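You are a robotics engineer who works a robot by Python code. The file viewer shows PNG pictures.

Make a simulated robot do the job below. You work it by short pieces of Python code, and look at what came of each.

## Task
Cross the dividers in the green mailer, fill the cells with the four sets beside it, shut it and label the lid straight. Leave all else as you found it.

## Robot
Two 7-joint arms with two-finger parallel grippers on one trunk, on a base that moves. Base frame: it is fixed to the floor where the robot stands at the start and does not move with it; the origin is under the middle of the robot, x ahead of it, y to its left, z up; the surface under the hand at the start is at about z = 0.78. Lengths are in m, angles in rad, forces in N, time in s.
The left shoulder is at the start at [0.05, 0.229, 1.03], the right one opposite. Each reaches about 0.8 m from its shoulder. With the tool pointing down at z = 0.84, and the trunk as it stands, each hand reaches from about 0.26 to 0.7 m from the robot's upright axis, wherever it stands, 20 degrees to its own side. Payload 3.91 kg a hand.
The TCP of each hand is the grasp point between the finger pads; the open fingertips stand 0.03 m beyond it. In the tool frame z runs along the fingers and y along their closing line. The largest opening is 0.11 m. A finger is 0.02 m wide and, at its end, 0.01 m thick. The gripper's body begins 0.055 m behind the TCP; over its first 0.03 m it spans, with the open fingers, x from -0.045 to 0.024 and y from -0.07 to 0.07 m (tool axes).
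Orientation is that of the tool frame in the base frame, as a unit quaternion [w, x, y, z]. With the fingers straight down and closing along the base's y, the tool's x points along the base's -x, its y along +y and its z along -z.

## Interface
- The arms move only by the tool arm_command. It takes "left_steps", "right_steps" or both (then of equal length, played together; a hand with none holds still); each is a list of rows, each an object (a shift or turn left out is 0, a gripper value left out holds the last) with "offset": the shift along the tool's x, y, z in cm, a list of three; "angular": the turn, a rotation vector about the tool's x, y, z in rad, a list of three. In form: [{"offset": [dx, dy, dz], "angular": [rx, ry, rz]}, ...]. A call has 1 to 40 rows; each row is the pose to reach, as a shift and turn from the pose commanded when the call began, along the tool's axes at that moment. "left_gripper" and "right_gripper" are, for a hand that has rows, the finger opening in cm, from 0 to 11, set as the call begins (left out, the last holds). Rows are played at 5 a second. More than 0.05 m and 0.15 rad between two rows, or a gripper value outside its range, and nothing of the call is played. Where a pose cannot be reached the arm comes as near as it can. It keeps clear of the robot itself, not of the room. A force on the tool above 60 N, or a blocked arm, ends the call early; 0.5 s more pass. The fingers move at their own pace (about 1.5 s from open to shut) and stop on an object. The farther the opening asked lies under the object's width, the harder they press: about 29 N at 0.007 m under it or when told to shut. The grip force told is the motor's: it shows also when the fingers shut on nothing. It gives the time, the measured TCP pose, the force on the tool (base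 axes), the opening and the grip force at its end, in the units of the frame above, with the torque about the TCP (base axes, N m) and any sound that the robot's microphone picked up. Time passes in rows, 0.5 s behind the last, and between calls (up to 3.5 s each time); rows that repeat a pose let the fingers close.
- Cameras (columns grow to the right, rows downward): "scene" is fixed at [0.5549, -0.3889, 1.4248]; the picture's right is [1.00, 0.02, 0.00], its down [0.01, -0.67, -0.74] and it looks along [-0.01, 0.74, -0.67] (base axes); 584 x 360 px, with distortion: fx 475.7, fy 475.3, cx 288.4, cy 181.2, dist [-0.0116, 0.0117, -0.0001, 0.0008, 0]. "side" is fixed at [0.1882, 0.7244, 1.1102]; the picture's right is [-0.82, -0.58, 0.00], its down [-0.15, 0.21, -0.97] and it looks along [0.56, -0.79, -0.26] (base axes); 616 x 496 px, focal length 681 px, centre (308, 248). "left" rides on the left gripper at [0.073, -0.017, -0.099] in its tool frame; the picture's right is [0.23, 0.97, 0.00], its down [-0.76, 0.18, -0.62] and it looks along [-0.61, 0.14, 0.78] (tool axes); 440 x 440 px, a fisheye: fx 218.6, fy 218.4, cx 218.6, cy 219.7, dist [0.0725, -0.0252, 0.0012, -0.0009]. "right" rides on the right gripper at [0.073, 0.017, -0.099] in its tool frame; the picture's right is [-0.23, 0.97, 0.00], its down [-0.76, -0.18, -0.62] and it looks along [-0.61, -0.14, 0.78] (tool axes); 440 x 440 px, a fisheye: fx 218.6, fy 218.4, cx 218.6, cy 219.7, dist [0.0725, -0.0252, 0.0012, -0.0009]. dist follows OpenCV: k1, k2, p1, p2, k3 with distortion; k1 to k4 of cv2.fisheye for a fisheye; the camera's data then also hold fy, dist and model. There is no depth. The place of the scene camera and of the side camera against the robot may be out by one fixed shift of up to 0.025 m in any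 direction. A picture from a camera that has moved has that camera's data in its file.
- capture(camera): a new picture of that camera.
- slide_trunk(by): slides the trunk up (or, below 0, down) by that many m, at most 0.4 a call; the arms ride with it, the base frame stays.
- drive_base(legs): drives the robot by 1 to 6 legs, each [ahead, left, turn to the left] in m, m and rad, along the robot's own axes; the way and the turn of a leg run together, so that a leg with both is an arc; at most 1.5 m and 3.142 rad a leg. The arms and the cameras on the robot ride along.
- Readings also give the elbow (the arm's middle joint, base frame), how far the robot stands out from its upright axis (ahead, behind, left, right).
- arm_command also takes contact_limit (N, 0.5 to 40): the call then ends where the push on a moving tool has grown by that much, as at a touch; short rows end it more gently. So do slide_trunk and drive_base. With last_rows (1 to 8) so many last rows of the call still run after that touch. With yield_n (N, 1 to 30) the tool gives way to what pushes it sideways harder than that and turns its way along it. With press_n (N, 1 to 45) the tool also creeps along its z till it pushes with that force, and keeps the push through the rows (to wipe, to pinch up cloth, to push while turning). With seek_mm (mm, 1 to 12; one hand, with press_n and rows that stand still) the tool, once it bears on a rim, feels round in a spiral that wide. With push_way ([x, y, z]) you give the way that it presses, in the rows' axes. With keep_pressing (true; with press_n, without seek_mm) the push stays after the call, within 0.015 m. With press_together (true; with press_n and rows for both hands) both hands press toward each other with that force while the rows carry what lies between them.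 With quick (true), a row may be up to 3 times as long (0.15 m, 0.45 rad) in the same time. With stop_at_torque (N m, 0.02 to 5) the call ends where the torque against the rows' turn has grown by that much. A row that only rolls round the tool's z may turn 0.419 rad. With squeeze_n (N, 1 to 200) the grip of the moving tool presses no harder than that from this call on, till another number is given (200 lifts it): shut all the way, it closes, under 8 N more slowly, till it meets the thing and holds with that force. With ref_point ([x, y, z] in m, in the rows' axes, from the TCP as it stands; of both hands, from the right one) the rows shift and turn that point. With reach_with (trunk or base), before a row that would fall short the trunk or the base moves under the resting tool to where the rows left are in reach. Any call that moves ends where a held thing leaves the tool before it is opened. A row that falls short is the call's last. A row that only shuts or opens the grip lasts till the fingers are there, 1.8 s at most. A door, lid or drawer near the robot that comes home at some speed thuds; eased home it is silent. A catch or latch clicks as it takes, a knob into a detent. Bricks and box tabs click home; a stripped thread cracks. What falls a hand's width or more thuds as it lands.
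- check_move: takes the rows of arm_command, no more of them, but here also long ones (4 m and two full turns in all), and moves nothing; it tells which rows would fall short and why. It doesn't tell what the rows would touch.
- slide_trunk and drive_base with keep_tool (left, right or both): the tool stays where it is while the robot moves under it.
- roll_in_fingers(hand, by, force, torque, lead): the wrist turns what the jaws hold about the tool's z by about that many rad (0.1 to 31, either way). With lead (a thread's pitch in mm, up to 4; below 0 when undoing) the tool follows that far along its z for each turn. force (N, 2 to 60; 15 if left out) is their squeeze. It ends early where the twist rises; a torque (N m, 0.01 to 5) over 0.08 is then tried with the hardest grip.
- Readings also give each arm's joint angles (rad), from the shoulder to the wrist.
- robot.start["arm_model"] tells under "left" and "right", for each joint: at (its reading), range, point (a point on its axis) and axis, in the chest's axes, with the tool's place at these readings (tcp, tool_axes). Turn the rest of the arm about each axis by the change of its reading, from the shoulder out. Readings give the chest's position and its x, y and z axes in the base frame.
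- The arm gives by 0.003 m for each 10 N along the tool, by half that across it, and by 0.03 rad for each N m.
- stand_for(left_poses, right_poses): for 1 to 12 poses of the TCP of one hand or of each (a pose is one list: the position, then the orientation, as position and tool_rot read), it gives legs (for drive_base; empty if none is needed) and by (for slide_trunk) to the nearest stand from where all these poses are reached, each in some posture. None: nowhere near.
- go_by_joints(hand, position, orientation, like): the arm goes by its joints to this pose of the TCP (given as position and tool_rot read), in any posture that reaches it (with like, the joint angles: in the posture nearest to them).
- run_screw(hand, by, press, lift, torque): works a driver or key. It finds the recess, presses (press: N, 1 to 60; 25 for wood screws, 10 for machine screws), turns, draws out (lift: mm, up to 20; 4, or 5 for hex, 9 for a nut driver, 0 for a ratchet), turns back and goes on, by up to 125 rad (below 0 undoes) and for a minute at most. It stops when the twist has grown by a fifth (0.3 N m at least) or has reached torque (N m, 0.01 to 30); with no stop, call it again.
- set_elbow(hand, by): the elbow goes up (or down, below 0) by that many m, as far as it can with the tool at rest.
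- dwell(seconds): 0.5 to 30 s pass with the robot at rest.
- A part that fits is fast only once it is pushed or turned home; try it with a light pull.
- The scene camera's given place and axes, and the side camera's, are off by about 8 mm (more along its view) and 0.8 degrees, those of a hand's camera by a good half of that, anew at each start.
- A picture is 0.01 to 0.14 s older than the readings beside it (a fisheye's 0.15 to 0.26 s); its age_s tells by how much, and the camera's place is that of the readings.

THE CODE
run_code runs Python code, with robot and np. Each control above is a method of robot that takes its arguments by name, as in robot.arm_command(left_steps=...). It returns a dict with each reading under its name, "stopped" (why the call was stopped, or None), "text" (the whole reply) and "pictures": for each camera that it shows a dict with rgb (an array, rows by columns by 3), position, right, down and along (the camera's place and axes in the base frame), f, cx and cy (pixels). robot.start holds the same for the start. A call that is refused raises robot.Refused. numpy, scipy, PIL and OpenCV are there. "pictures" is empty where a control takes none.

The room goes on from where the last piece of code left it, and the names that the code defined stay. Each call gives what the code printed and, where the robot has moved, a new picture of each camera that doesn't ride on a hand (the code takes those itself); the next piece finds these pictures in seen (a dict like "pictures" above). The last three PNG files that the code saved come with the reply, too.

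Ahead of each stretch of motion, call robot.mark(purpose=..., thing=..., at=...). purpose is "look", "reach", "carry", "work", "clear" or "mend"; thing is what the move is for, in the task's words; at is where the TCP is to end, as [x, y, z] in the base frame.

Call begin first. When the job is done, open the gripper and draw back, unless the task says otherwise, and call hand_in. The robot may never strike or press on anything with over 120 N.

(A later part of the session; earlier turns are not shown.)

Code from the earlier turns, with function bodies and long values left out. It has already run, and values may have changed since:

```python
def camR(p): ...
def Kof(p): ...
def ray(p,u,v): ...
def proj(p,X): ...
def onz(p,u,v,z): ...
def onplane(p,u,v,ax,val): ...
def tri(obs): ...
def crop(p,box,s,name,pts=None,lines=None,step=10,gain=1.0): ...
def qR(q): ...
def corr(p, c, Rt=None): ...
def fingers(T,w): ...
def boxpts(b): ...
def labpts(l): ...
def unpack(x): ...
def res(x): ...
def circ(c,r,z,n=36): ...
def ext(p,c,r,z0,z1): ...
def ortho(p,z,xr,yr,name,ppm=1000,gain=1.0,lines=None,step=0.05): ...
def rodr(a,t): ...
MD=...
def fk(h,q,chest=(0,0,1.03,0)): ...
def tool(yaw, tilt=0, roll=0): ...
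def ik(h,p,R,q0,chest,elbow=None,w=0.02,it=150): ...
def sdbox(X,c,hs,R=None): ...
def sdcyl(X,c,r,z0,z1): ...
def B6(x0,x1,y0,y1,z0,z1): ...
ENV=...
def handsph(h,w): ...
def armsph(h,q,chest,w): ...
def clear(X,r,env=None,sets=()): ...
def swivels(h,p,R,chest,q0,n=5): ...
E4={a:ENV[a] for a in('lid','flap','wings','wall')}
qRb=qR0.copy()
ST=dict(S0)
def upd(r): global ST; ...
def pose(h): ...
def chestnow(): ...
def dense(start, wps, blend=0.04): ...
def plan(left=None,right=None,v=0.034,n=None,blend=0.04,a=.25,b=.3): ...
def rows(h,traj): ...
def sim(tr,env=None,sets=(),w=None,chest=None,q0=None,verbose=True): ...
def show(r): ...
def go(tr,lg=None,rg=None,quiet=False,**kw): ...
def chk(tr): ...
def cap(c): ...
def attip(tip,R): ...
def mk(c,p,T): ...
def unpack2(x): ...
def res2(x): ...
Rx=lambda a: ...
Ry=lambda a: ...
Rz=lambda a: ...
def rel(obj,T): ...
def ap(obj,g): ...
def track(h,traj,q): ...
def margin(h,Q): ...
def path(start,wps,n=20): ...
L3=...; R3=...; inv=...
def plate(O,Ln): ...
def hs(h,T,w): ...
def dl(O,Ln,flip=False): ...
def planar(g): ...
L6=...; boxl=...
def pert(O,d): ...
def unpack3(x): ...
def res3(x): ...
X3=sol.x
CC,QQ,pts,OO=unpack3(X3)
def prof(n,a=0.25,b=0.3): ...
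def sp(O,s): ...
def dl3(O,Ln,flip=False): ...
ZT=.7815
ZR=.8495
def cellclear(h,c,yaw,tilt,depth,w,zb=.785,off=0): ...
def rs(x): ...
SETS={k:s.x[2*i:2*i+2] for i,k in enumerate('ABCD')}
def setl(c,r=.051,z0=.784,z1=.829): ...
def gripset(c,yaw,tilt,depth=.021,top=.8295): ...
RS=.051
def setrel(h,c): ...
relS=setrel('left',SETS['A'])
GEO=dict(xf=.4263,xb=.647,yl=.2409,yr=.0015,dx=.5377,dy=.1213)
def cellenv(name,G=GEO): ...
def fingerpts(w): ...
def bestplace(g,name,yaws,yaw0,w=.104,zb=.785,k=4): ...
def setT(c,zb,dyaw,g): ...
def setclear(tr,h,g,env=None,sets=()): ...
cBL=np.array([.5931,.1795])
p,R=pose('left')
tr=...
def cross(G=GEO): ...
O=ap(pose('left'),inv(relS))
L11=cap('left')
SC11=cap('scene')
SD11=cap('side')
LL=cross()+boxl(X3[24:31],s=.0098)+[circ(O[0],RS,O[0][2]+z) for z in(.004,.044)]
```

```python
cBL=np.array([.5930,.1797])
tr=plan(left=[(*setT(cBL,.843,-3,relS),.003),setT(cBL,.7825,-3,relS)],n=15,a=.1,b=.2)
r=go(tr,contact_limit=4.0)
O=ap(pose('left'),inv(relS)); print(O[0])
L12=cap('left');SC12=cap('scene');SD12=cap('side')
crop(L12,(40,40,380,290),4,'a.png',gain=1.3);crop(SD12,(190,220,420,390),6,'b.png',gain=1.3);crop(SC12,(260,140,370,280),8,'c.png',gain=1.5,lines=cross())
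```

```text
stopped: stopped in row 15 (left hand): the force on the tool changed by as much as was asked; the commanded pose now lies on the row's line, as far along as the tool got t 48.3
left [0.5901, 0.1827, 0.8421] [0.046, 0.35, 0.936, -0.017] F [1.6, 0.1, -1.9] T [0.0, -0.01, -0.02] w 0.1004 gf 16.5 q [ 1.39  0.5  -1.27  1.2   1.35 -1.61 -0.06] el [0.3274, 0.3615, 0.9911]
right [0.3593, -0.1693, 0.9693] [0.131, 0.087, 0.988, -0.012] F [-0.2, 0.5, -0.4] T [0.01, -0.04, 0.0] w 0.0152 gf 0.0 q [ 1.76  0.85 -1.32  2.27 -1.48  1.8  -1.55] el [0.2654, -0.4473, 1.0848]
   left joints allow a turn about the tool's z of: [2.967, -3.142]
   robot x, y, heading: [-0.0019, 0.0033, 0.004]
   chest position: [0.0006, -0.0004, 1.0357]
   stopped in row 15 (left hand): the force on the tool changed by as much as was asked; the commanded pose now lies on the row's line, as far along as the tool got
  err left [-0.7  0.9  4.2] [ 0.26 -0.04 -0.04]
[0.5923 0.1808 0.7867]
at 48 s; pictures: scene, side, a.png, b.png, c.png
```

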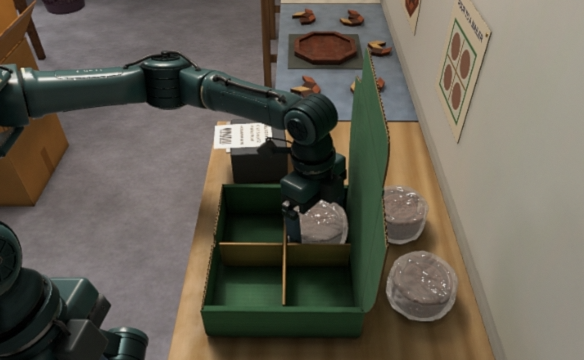

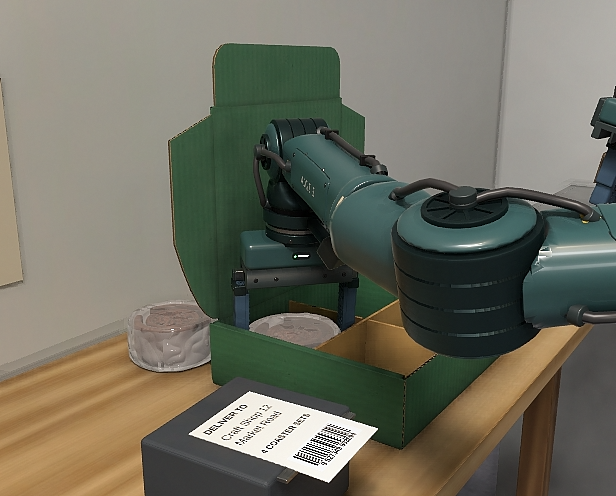

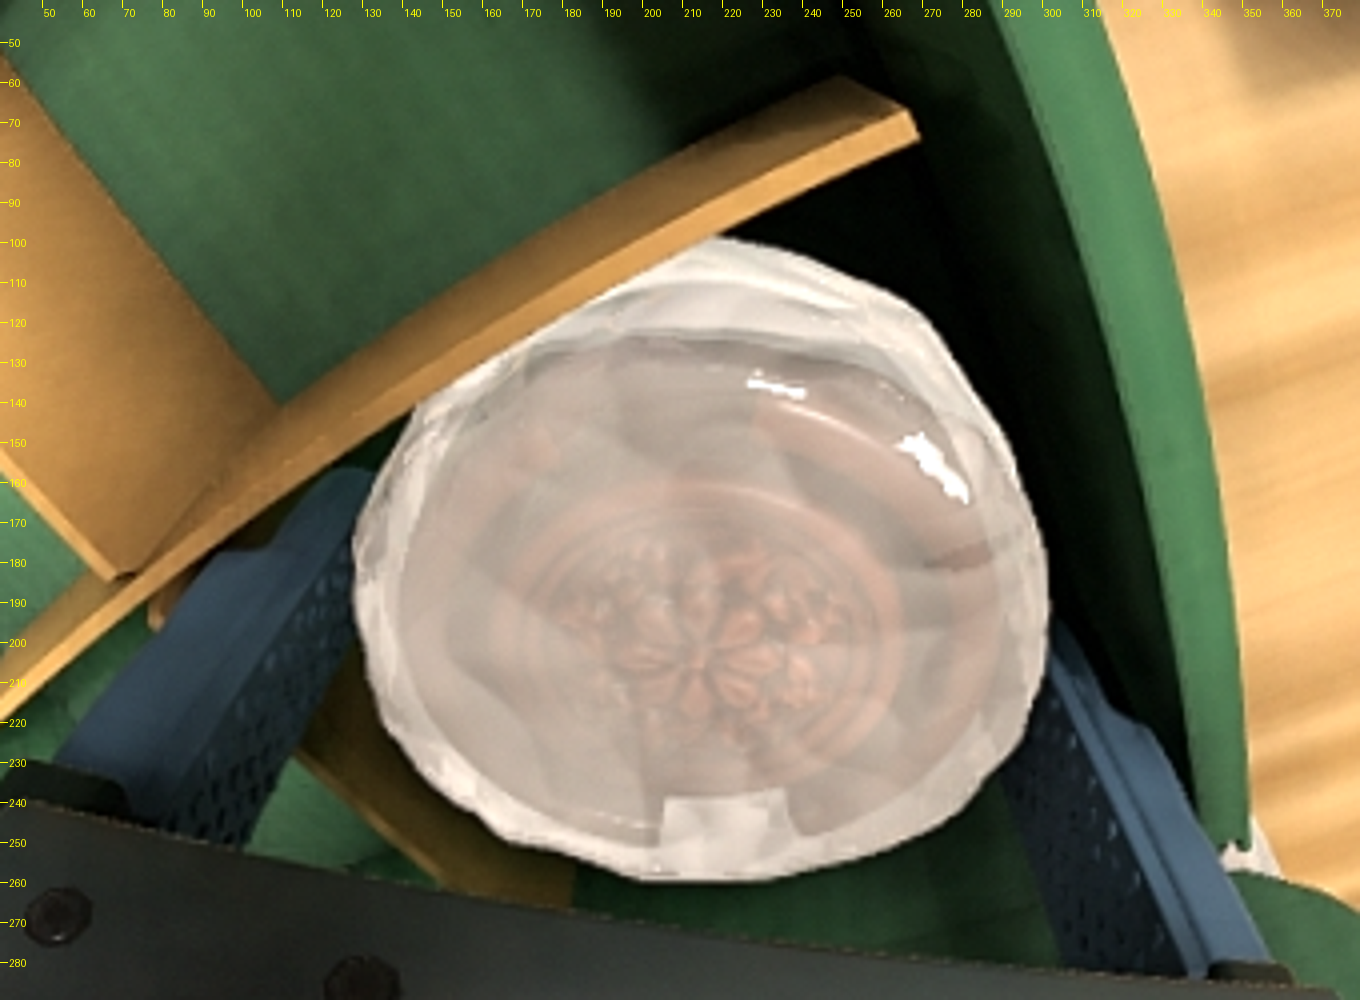

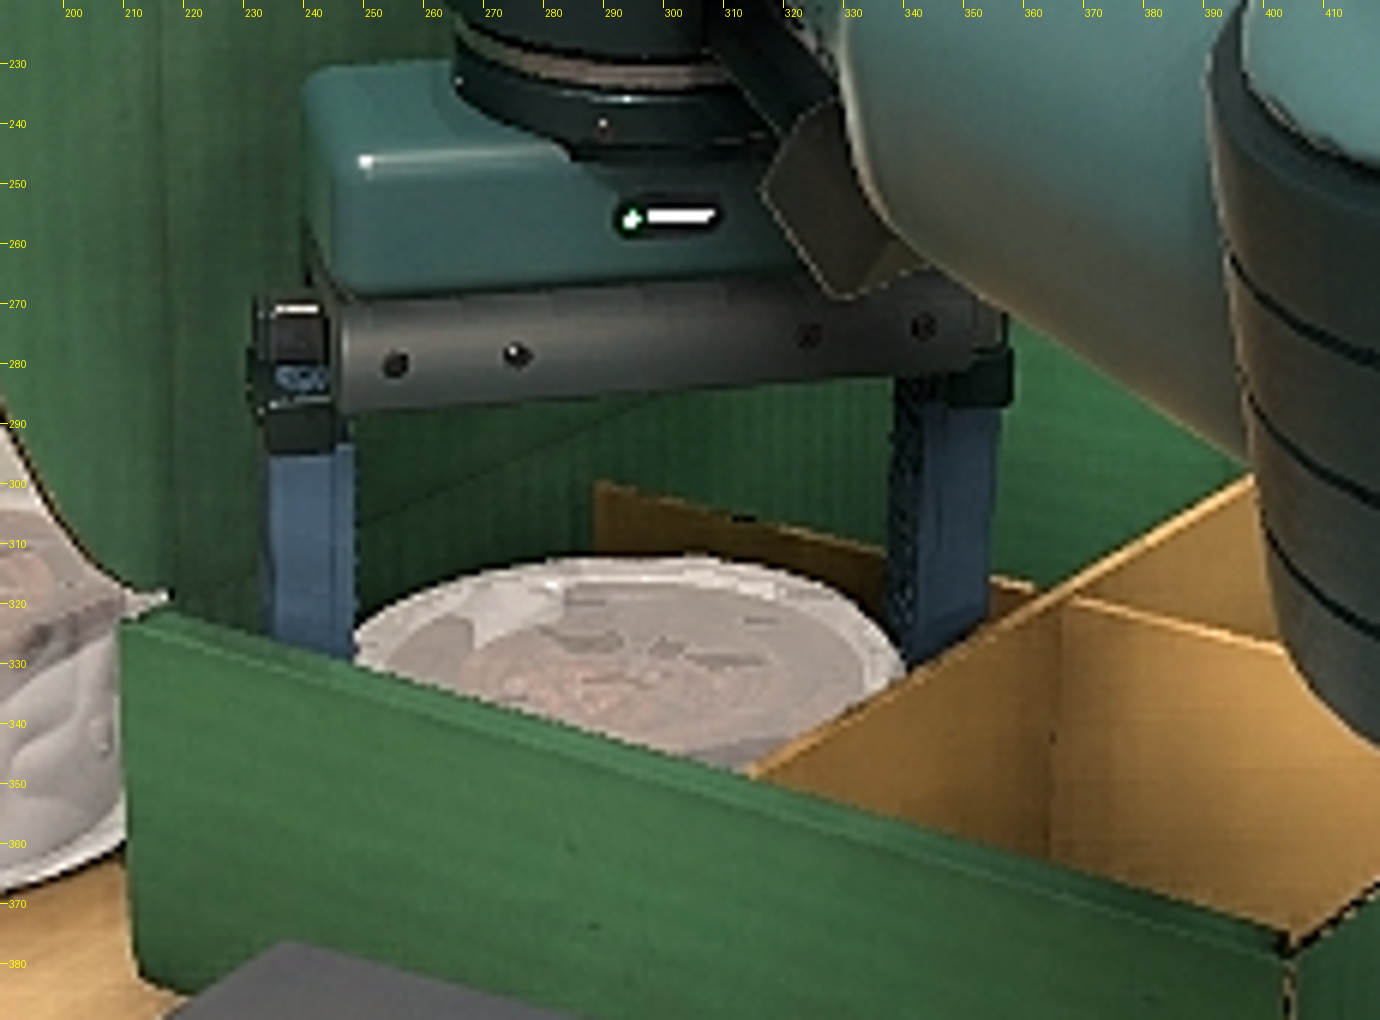

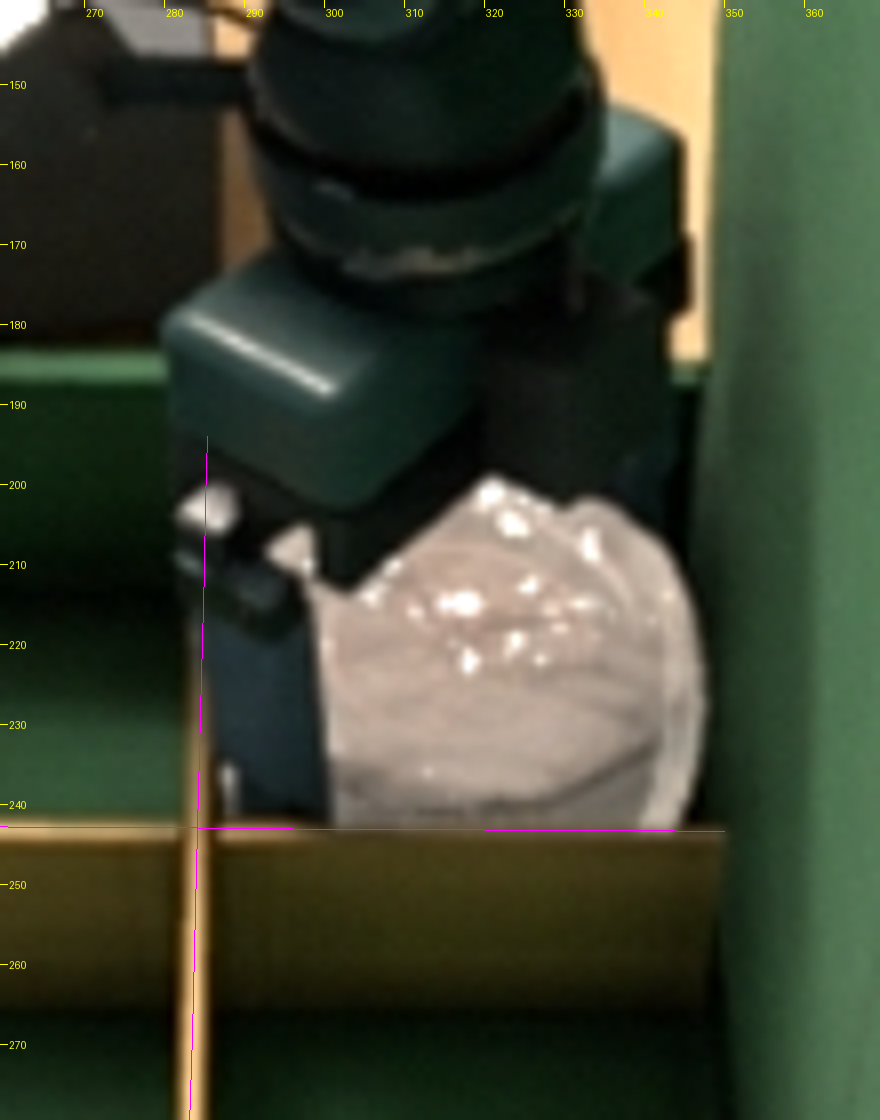

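```python
crop(L6,(0,0,220,300),4.5,'a.png',gain=1.6,step=20)
crop(L3,(0,0,440,440),2.8,'b.png',gain=1.4,step=20)
crop(R3,(0,0,440,440),2.8,'c.png',gain=1.4,step=20)
print(ST['stands out'],ST['trunk travel left (down, up)'])
```

```text
[0.641, 0.295, 0.432, 0.514] [-0.256, 0.247]
at 48 s; pictures: a.png, b.png, c.png
```

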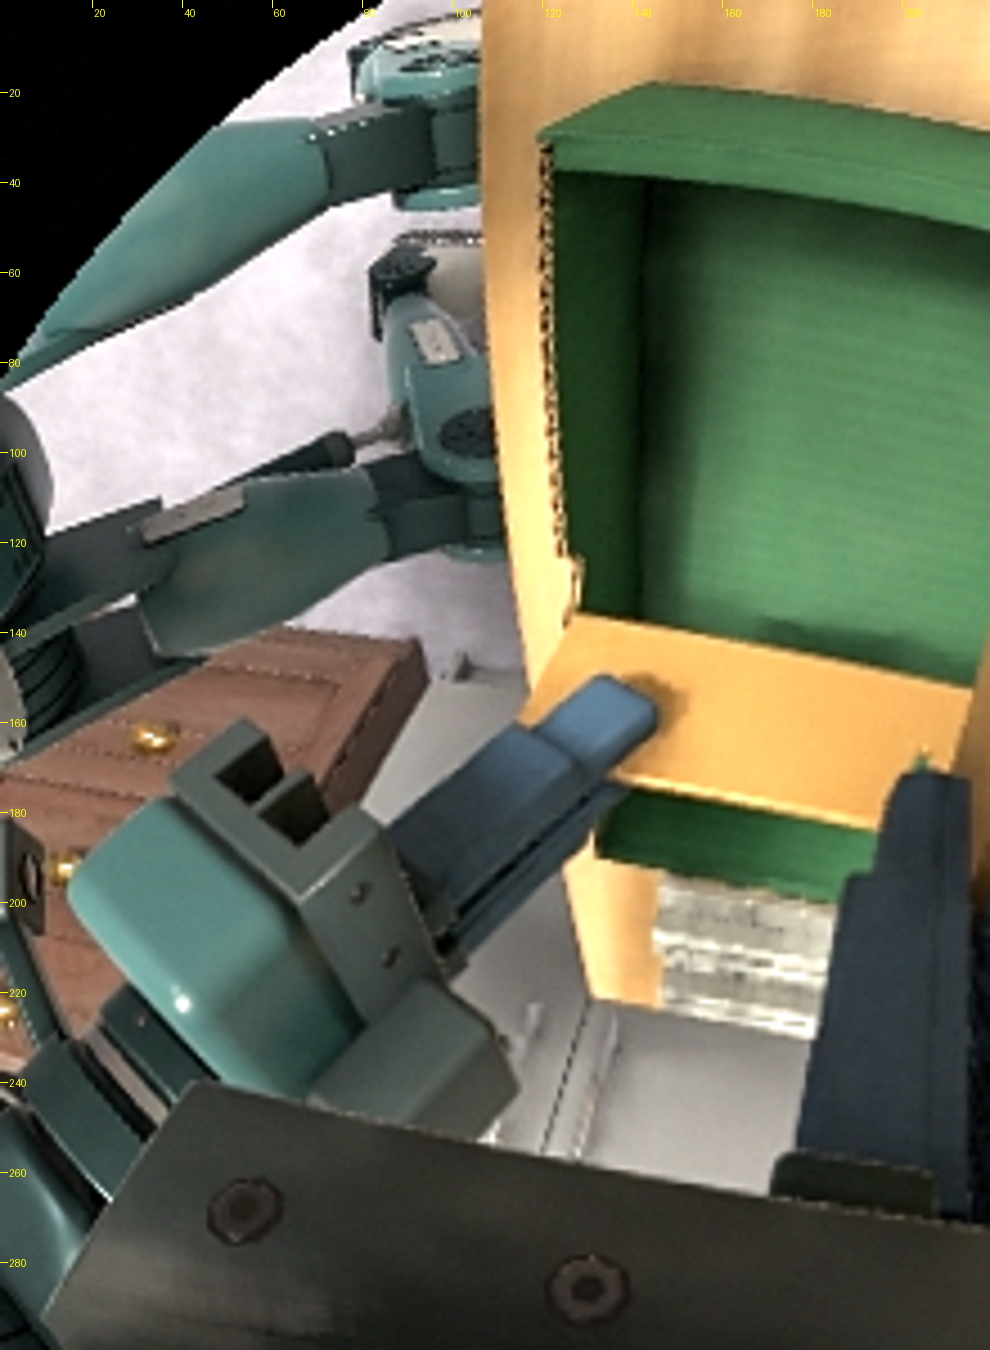

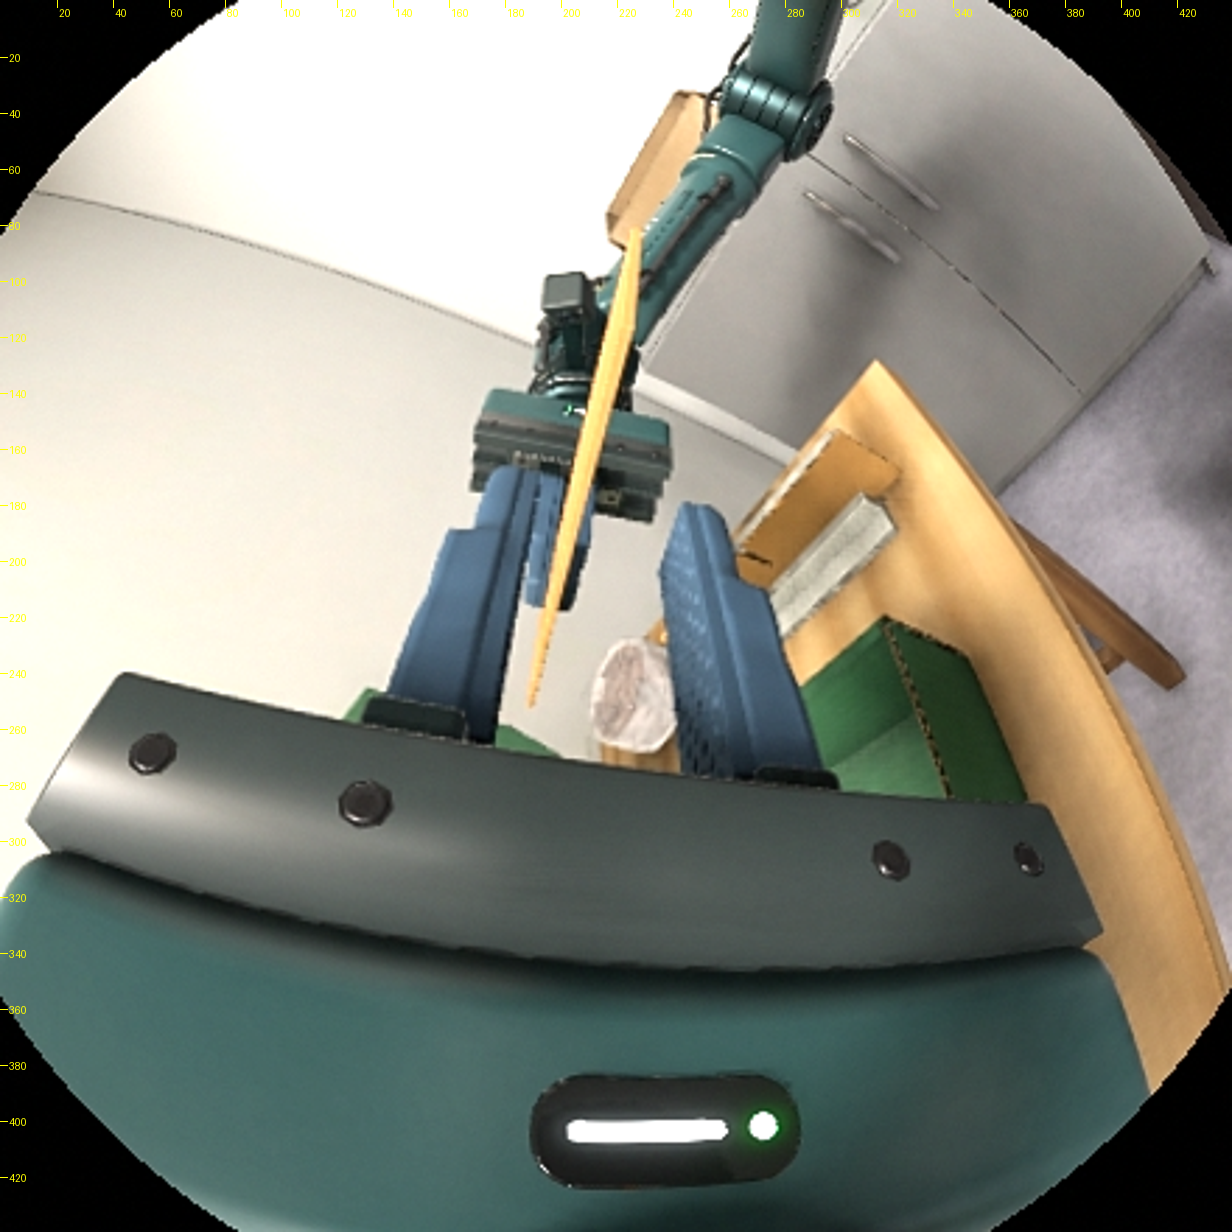

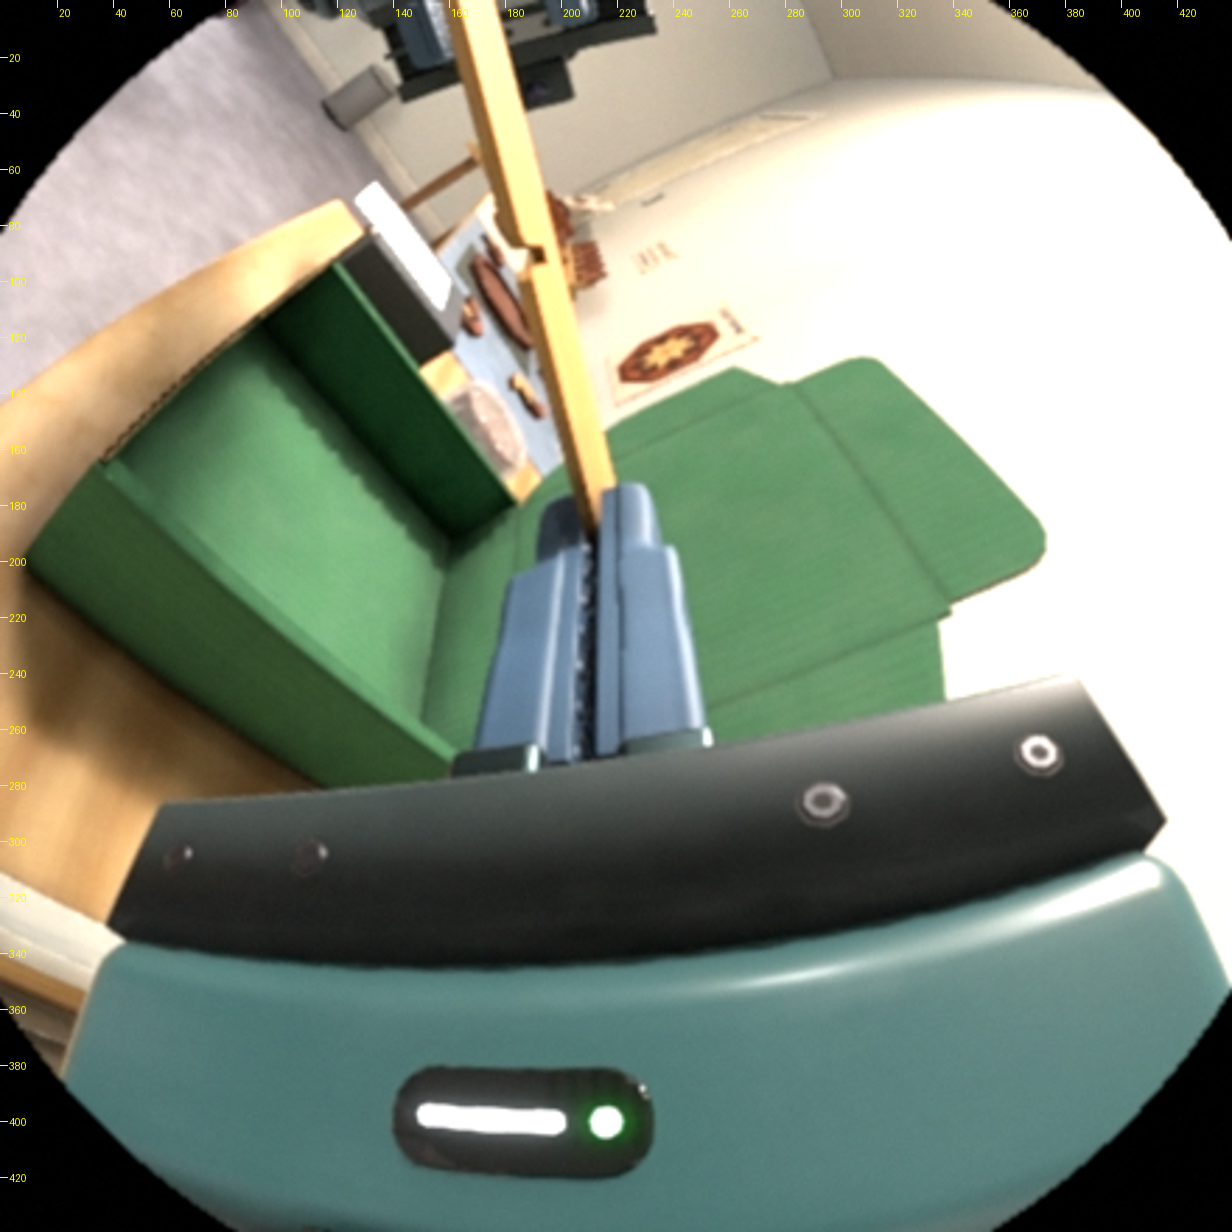

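```python
for u,v in[(11,105),(5,90),(8,125),(0,140)]: print([onplane(QQ['L6'],u,v,1,y) for y in(0.05,0,-.05)])
def sweep(h,T,chest,q0,w=.11,env=None):
    return [(a,clear(*armsph(h,q,chest,w),env=env or E4)[::2],round(float(min(np.minimum(q-MD[h]['rg'][:,0],MD[h]['rg'][:,1]-q))),2)) for a,q,J in swivels(h,*T,chest,q0,5)]
E4={a:ENV[a] for a in('lid','flap','wings','wall')}
for ch in[(.14,-.08,1.036,.7),(.14,-.08,1.11,.7),(.16,-.08,1.036,.62),(.16,-.08,1.11,.62)]:
    print(ch)
    for tilt in(5,8,12):
        for yaw in(-90,-75):
            print(' C',tilt,yaw,sweep('right',gripset(SETS['C'],yaw,-tilt),ch,qRb))
    print(' Cup',sweep('right',gripset(SETS['C'],-90,-8,top=.87),ch,qRb))
    print(' FR',sweep('right',gripset((.482,.061),-41,-8,top=.90),ch,qRb))
    print(' BR',sweep('right',gripset((.593,.061),-41,6,top=.90),ch,qRb))
    print(' D',sweep('right',gripset(SETS['D'],-41,6,top=.90),ch,qRb))
```

```text
[array([0.0492, 0.05  , 0.7057]), array([-0.044 ,  0.    ,  0.6341]), array([-0.1373, -0.05  ,  0.5624])]
[array([-0.0527,  0.05  ,  0.6297]), array([-0.1658,  0.    ,  0.5433]), array([-0.279 , -0.05  ,  0.4568])]
[array([0.1089, 0.05  , 0.7799]), array([0.0273, 0.    , 0.7228]), array([-0.0543, -0.05  ,  0.6657])]
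[array([0.125 , 0.05  , 0.8256]), array([0.0466, 0.    , 0.7775]), array([-0.0318, -0.05  ,  0.7293])]
(0.14, -0.08, 1.036, 0.7)
 C 5 -90 [(-40, (-0.0044, 104), 0.12), (-15, (0.0089, 30), 0.37), (10, (0.0089, 30), 0.64), (35, (0.0089, 30), 0.21), (60, (0.0089, 30), 0.0)]
 C 5 -75 [(-40, (-0.0025, 104), 0.11), (-15, (0.0094, 30), 0.36), (10, (0.0094, 30), 0.63), (35, (0.0094, 30), 0.21), (60, (0.0095, 30), 0.0)]
 C 8 -90 [(-40, (0.0012, 104), 0.16), (-15, (0.0089, 30), 0.42), (10, (0.0089, 30), 0.7), (35, (0.0089, 30), 0.19), (60, (0.0089, 30), 0.0)]
 C 8 -75 [(-40, (0.0032, 104), 0.15), (-15, (0.0085, 30), 0.4), (10, (0.0085, 30), 0.67), (35, (0.0085, 30), 0.2), (60, (0.0086, 30), 0.0)]
 C 12 -90 [(-40, (0.0074, 103), 0.21), (-15, (0.0089, 30), 0.48), (10, (0.0089, 30), 0.74), (35, (0.0089, 30), 0.17), (60, (0.009, 30), 0.0)]
 C 12 -75 [(-40, (0.0073, 30), 0.2), (-15, (0.0073, 30), 0.46), (10, (0.0073, 30), 0.73), (35, (0.0073, 30), 0.18), (60, (0.0074, 30), 0.0)]
 Cup [(-40, (0.0026, 104), 0.09), (-15, (0.0089, 30), 0.36), (10, (0.0089, 30), 0.63), (35, (0.0089, 30), 0.18), (60, (0.0089, 30), 0.0)]
 FR [(-40, (0.0421, 106), 0.0), (-15, (0.0455, 104), 0.25), (10, (0.0677, 104), 0.36), (35, (0.089, 102), 0.32), (60, (0.097, 97), 0.0)]
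 BR [(-15, (0.0027, 7), 0.05), (10, (0.0027, 7), 0.4), (35, (0.0027, 7), 0.29), (60, (0.0032, 7), 0.0)]
 D [(-15, (0.0047, 98), 0.1), (10, (0.0046, 98), 0.0), (35, (0.0046, 98), 0.0), (60, (0.0046, 98), 0.0)]
(0.14, -0.08, 1.11, 0.7)
 C 5 -90 [(-40, (-0.0093, 104), 0.25), (-15, (0.0082, 104), 0.49), (10, (0.0089, 30), 0.75), (35, (0.0089, 30), 0.24), (60, (0.0089, 30), 0.0)]
 C 5 -75 [(-40, (-0.008, 104), 0.25), (-15, (0.0091, 104), 0.48), (10, (0.0094, 30), 0.74), (35, (0.0094, 30), 0.25), (60, (0.0095, 30), 0.0)]
 C 8 -90 [(-40, (-0.0023, 104), 0.29), (-15, (0.0089, 30), 0.54), (10, (0.0089, 30), 0.78), (35, (0.0089, 30), 0.23), (60, (0.009, 30), 0.0)]
 C 8 -75 [(-40, (-0.0011, 104), 0.28), (-15, (0.0085, 30), 0.52), (10, (0.0085, 30), 0.79), (35, (0.0085, 30), 0.24), (60, (0.0086, 30), 0.0)]
 C 12 -90 [(-40, (0.002, 103), 0.35), (-15, (0.0089, 30), 0.6), (10, (0.0089, 30), 0.78), (35, (0.0089, 30), 0.21), (60, (0.009, 30), 0.0)]
 C 12 -75 [(-40, (0.0073, 30), 0.33), (-15, (0.0073, 30), 0.58), (10, (0.0073, 30), 0.79), (35, (0.0073, 30), 0.22), (60, (0.0074, 30), 0.0)]
 Cup [(-40, (-0.0002, 104), 0.22), (-15, (0.0089, 30), 0.47), (10, (0.0089, 30), 0.75), (35, (0.0089, 30), 0.21), (60, (0.009, 30), 0.0)]
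 FR [(-40, (0.0664, 106), 0.0), (-15, (0.0526, 104), 0.34), (10, (0.0738, 102), 0.34), (35, (0.0811, 102), 0.26)]
 BR [(-15, (0.0027, 7), 0.16), (10, (0.0027, 7), 0.51), (35, (0.0027, 7), 0.25), (60, (0.0034, 7), 0.0)]
 D [(-40, (0.0045, 98), 0.0), (-15, (0.0047, 98), 0.2), (10, (0.0047, 98), 0.13), (35, (0.0046, 98), 0.0), (60, (0.0046, 98), 0.0)]
(0.16, -0.08, 1.036, 0.62)
 C 5 -90 [(-40, (-0.0003, 104), 0.12), (-15, (0.0089, 30), 0.37), (10, (0.0089, 30), 0.64), (35, (0.0089, 30), 0.27), (60, (0.009, 30), 0.0)]
 C 5 -75 [(-40, (0.0015, 104), 0.11), (-15, (0.0094, 30), 0.36), (10, (0.0094, 30), 0.63), (35, (0.0094, 30), 0.27), (60, (0.0095, 30), 0.0)]
 C 8 -90 [(-40, (0.0054, 104), 0.16), (-15, (0.0089, 30), 0.42), (10, (0.0089, 30), 0.7), (35, (0.0089, 30), 0.25), (60, (0.009, 30), 0.0)]
 C 8 -75 [(-40, (0.0075, 104), 0.15), (-15, (0.0085, 30), 0.41), (10, (0.0085, 30), 0.68), (35, (0.0085, 30), 0.26), (60, (0.0086, 30), 0.0)]
 C 12 -90 [(-40, (0.0089, 30), 0.22), (-15, (0.0089, 30), 0.49), (10, (0.0089, 30), 0.76), (35, (0.0089, 30), 0.23), (60, (0.0091, 30), 0.0)]
 C 12 -75 [(-40, (0.0073, 30), 0.2), (-15, (0.0073, 30), 0.46), (10, (0.0073, 30), 0.74), (35, (0.0073, 30), 0.24), (60, (0.0074, 30), 0.0)]
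 Cup [(-40, (0.0067, 104), 0.09), (-15, (0.0089, 30), 0.36), (10, (0.0089, 30), 0.63), (35, (0.0089, 30), 0.25), (60, (0.009, 30), 0.0)]
 FR [(-40, (0.0381, 106), 0.0), (-15, (0.0417, 104), 0.26), (10, (0.0637, 104), 0.39), (35, (0.0864, 102), 0.39), (60, (0.0961, 97), 0.09)]
 BR [(-40, (0.0024, 104), 0.0), (-15, (0.0017, 104), 0.05), (10, (0.0027, 7), 0.4), (35, (0.0027, 7), 0.38), (60, (0.0027, 7), 0.02)]
 D [(-15, (0.0047, 98), 0.09), (10, (0.0047, 98), 0.24), (35, (0.0046, 98), 0.0), (60, (0.0046, 98), 0.0)]
(0.16, -0.08, 1.11, 0.62)
 C 5 -90 [(-40, (-0.005, 104), 0.26), (-15, (0.0089, 30), 0.49), (10, (0.0089, 30), 0.75), (35, (0.0089, 30), 0.28), (60, (0.009, 30), 0.0)]
 C 5 -75 [(-40, (-0.0037, 104), 0.25), (-15, (0.0094, 30), 0.48), (10, (0.0094, 30), 0.74), (35, (0.0094, 30), 0.28), (60, (0.0095, 30), 0.0)]
 C 8 -90 [(-40, (0.0019, 104), 0.3), (-15, (0.0089, 30), 0.54), (10, (0.0089, 30), 0.78), (35, (0.0089, 30), 0.27), (60, (0.009, 30), 0.0)]
 C 8 -75 [(-40, (0.0032, 104), 0.28), (-15, (0.0085, 30), 0.53), (10, (0.0085, 30), 0.78), (35, (0.0085, 30), 0.27), (60, (0.0086, 30), 0.0)]
 C 12 -90 [(-40, (0.0057, 103), 0.35), (-15, (0.0089, 30), 0.61), (10, (0.0089, 30), 0.78), (35, (0.0089, 30), 0.25), (60, (0.0091, 30), 0.0)]
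 C 12 -75 [(-40, (0.0073, 30), 0.33), (-15, (0.0073, 30), 0.58), (10, (0.0073, 30), 0.78), (35, (0.0073, 30), 0.26), (60, (0.0074, 30), 0.0)]
 Cup [(-40, (0.004, 104), 0.22), (-15, (0.0089, 30), 0.47), (10, (0.0089, 30), 0.75), (35, (0.0089, 30), 0.26), (60, (0.009, 30), 0.0)]
 FR [(-40, (0.0621, 106), 0.0), (-15, (0.0484, 104), 0.36), (10, (0.0708, 104), 0.37), (35, (0.079, 102), 0.34), (60, (0.0961, 97), 0.03)]
 BR [(-15, (0.0027, 7), 0.16), (10, (0.0027, 7), 0.51), (35, (0.0027, 7), 0.32), (60, (0.0031, 7), 0.0)]
 D [(-40, (0.0043, 98), 0.0), (-15, (0.0047, 98), 0.2), (10, (0.0047, 98), 0.42), (35, (0.0046, 98), 0.0), (60, (0.0046, 98), 0.0)]
at 48 s; pictures: none, as the robot has not moved
```

```python
robot.mark(purpose='clear',thing='the first set',at=list(map(float,pose('left')[0]+[0,0,.07])))
r=go({'left':[pose('left')]},lg=10.5,quiet=True); print(ST['left_gripper_width'],ST['left_ft_force'])
STR=(.15,-.08,.66)
def tolocal(T,st): M=rodr([0,0,1],st[2]); return (M.T@(T[0]-[st[0],st[1],0]),M.T@T[1])
trR=tolocal((np.array([.685,-.19,.95]),tool(-12,6)),STR)
pl,Rl=pose('left')
tr=plan(left=[(pl+[-.002,.001,.075],Rl,.025),(np.array([.40,.27,.97]),tool(-35,12))],right=[trR],v=.034)
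q=sim(tr,sets='BCD',w={'left':.105,'right':.11}); c=chk(tr)
if 'every row' in c['text']:
    r=go(tr,rg=11)
    SC13=cap('scene');SD13=cap('side')
    crop(SC13,(195,170,370,320),7,'a.png',gain=1.5,lines=cross())
```

```text
err left [ 0.2 -0.1  0.3] [0. 0. 0.]
0.1052 [0.4, 0.2, 0.3]
n 12 clear {'left': (0.0013, 'wl', 9, 0), 'right': (0.1471, 'wr', 0, 0)} arms (0.2929, 0) ikerr {'left': 0.0001, 'right': 0.0} {'left': array([ 1.45,  1.14, -1.01,  2.07,  1.69, -1.8 ,  0.32]), 'right': array([ 1.69,  1.5 , -1.34,  2.04, -1.51,  1.86, -1.73])}
every row is in reach
stopped: None t 51.7
left [0.3988, 0.2707, 0.9686] [0.099, 0.301, 0.948, -0.033] F [1.0, 0.3, -0.7] T [0.02, -0.01, -0.02] w 0.1052 gf 0.0 q [ 1.41  1.14 -0.97  2.08  1.68 -1.8   0.31] el [0.1958, 0.5053, 1.0263]
right [0.3553, -0.4157, 0.95] [0.048, 0.42, 0.906, -0.021] F [-0.4, 0.3, -1.1] T [-0.01, 0.0, 0.0] w 0.1101 gf 0.1 q [ 1.62  1.5  -1.28  2.04 -1.52  1.86 -1.74] el [0.0898, -0.537, 1.0425]
   left joints allow a turn about the tool's z of: [3.316, -2.618]
   right joints allow a turn about the tool's z of: [4.712, -1.222]
   robot x, y, heading: [-0.0019, 0.0033, 0.004]
   chest position: [0.0008, 0.0012, 1.0372]
  err left [-1.2  0.7 -1.4] [-0.13  0.12 -0.25]
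  err right [ 0.1 -0.8  0. ] [ 0.08 -0.1   0.08]
at 52 s; pictures: scene, side, a.png
```

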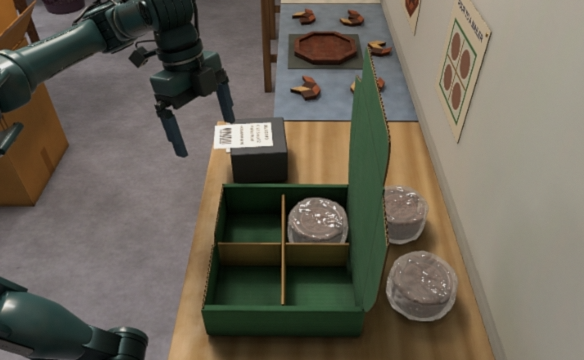

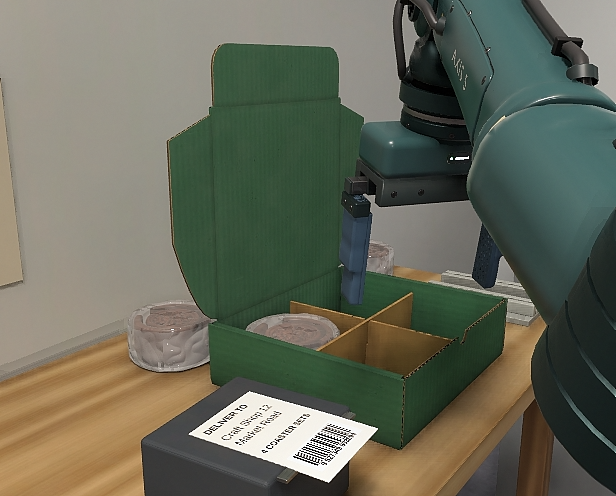

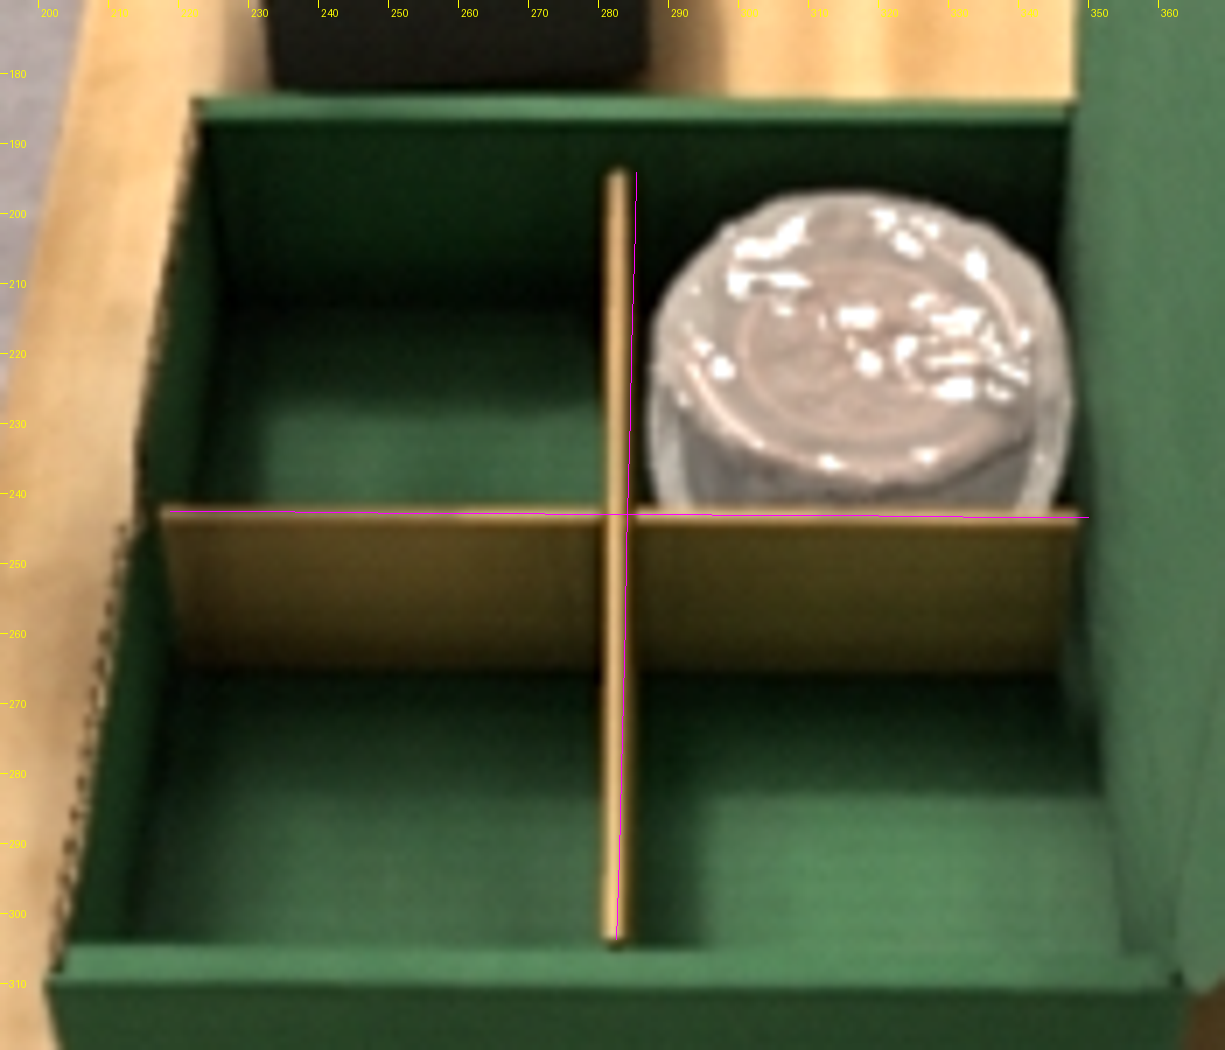

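```python
def leg_to(st):
    c=chestnow(); d=rodr([0,0,1],-c[3])@np.array([st[0]-c[0],st[1]-c[1],0]); th=st[2]-c[3]
    v=rodr([0,0,1],-th/2)@d/np.sinc(th/2/np.pi); return [float(v[0]),float(v[1]),float(th)]
print(leg_to(STR))
robot.mark(purpose='reach',thing='the second set',at=[.685,-.19,.95])
r=robot.drive_base(legs=[leg_to(STR)]); upd(r); show(r); print(chestnow())
R14=cap('right');SC14=cap('scene');SD14=cap('side')
crop(R14,(40,0,440,290),3.4,'a.png',lines=setl(SETS['D'])+setl(SETS['C'])+boxl(X3[24:31],s=.0098)+[[(.835,-.3,ZT),(.835,.3,ZT)]])
crop(SD14,(300,100,520,340),5,'b.png',lines=fingers(pose('right'),.11))
```

```text
[0.11694830783680857, -0.12746681632941592, 0.66]
stopped: stopped in leg 1: the robot was blocked (the scanner: something stands in the base's way); the commanded pose is now the measured one t 58.1
left [0.3075, 0.373, 0.968] [0.103, -0.002, 0.995, -0.001] F [1.2, 0.5, 0.1] T [0.0, -0.02, -0.02] w 0.1052 gf 0.1 q [ 1.41  1.14 -0.97  2.07  1.68 -1.8   0.31] el [0.005, 0.439, 1.0251]
right [0.6702, -0.2099, 0.9492] [0.053, 0.123, 0.991, -0.005] F [-0.4, -1.5, -0.4] T [0.03, 0.01, 0.03] w 0.1101 gf 0.0 q [ 1.62  1.5  -1.28  2.04 -1.52  1.86 -1.74] el [0.526, -0.4665, 1.0424]
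   robot x, y, heading: [0.1397, -0.082, 0.622]
   chest position: [0.1398, -0.0797, 1.0382]
   stops so far: 1
   stopped in leg 1: the robot was blocked (the scanner: something stands in the base's way); the commanded pose is now the measured one
(0.1398, -0.0797, 1.0382, 0.6203192339600171)
at 58 s; pictures: scene, side, a.png, b.png
```

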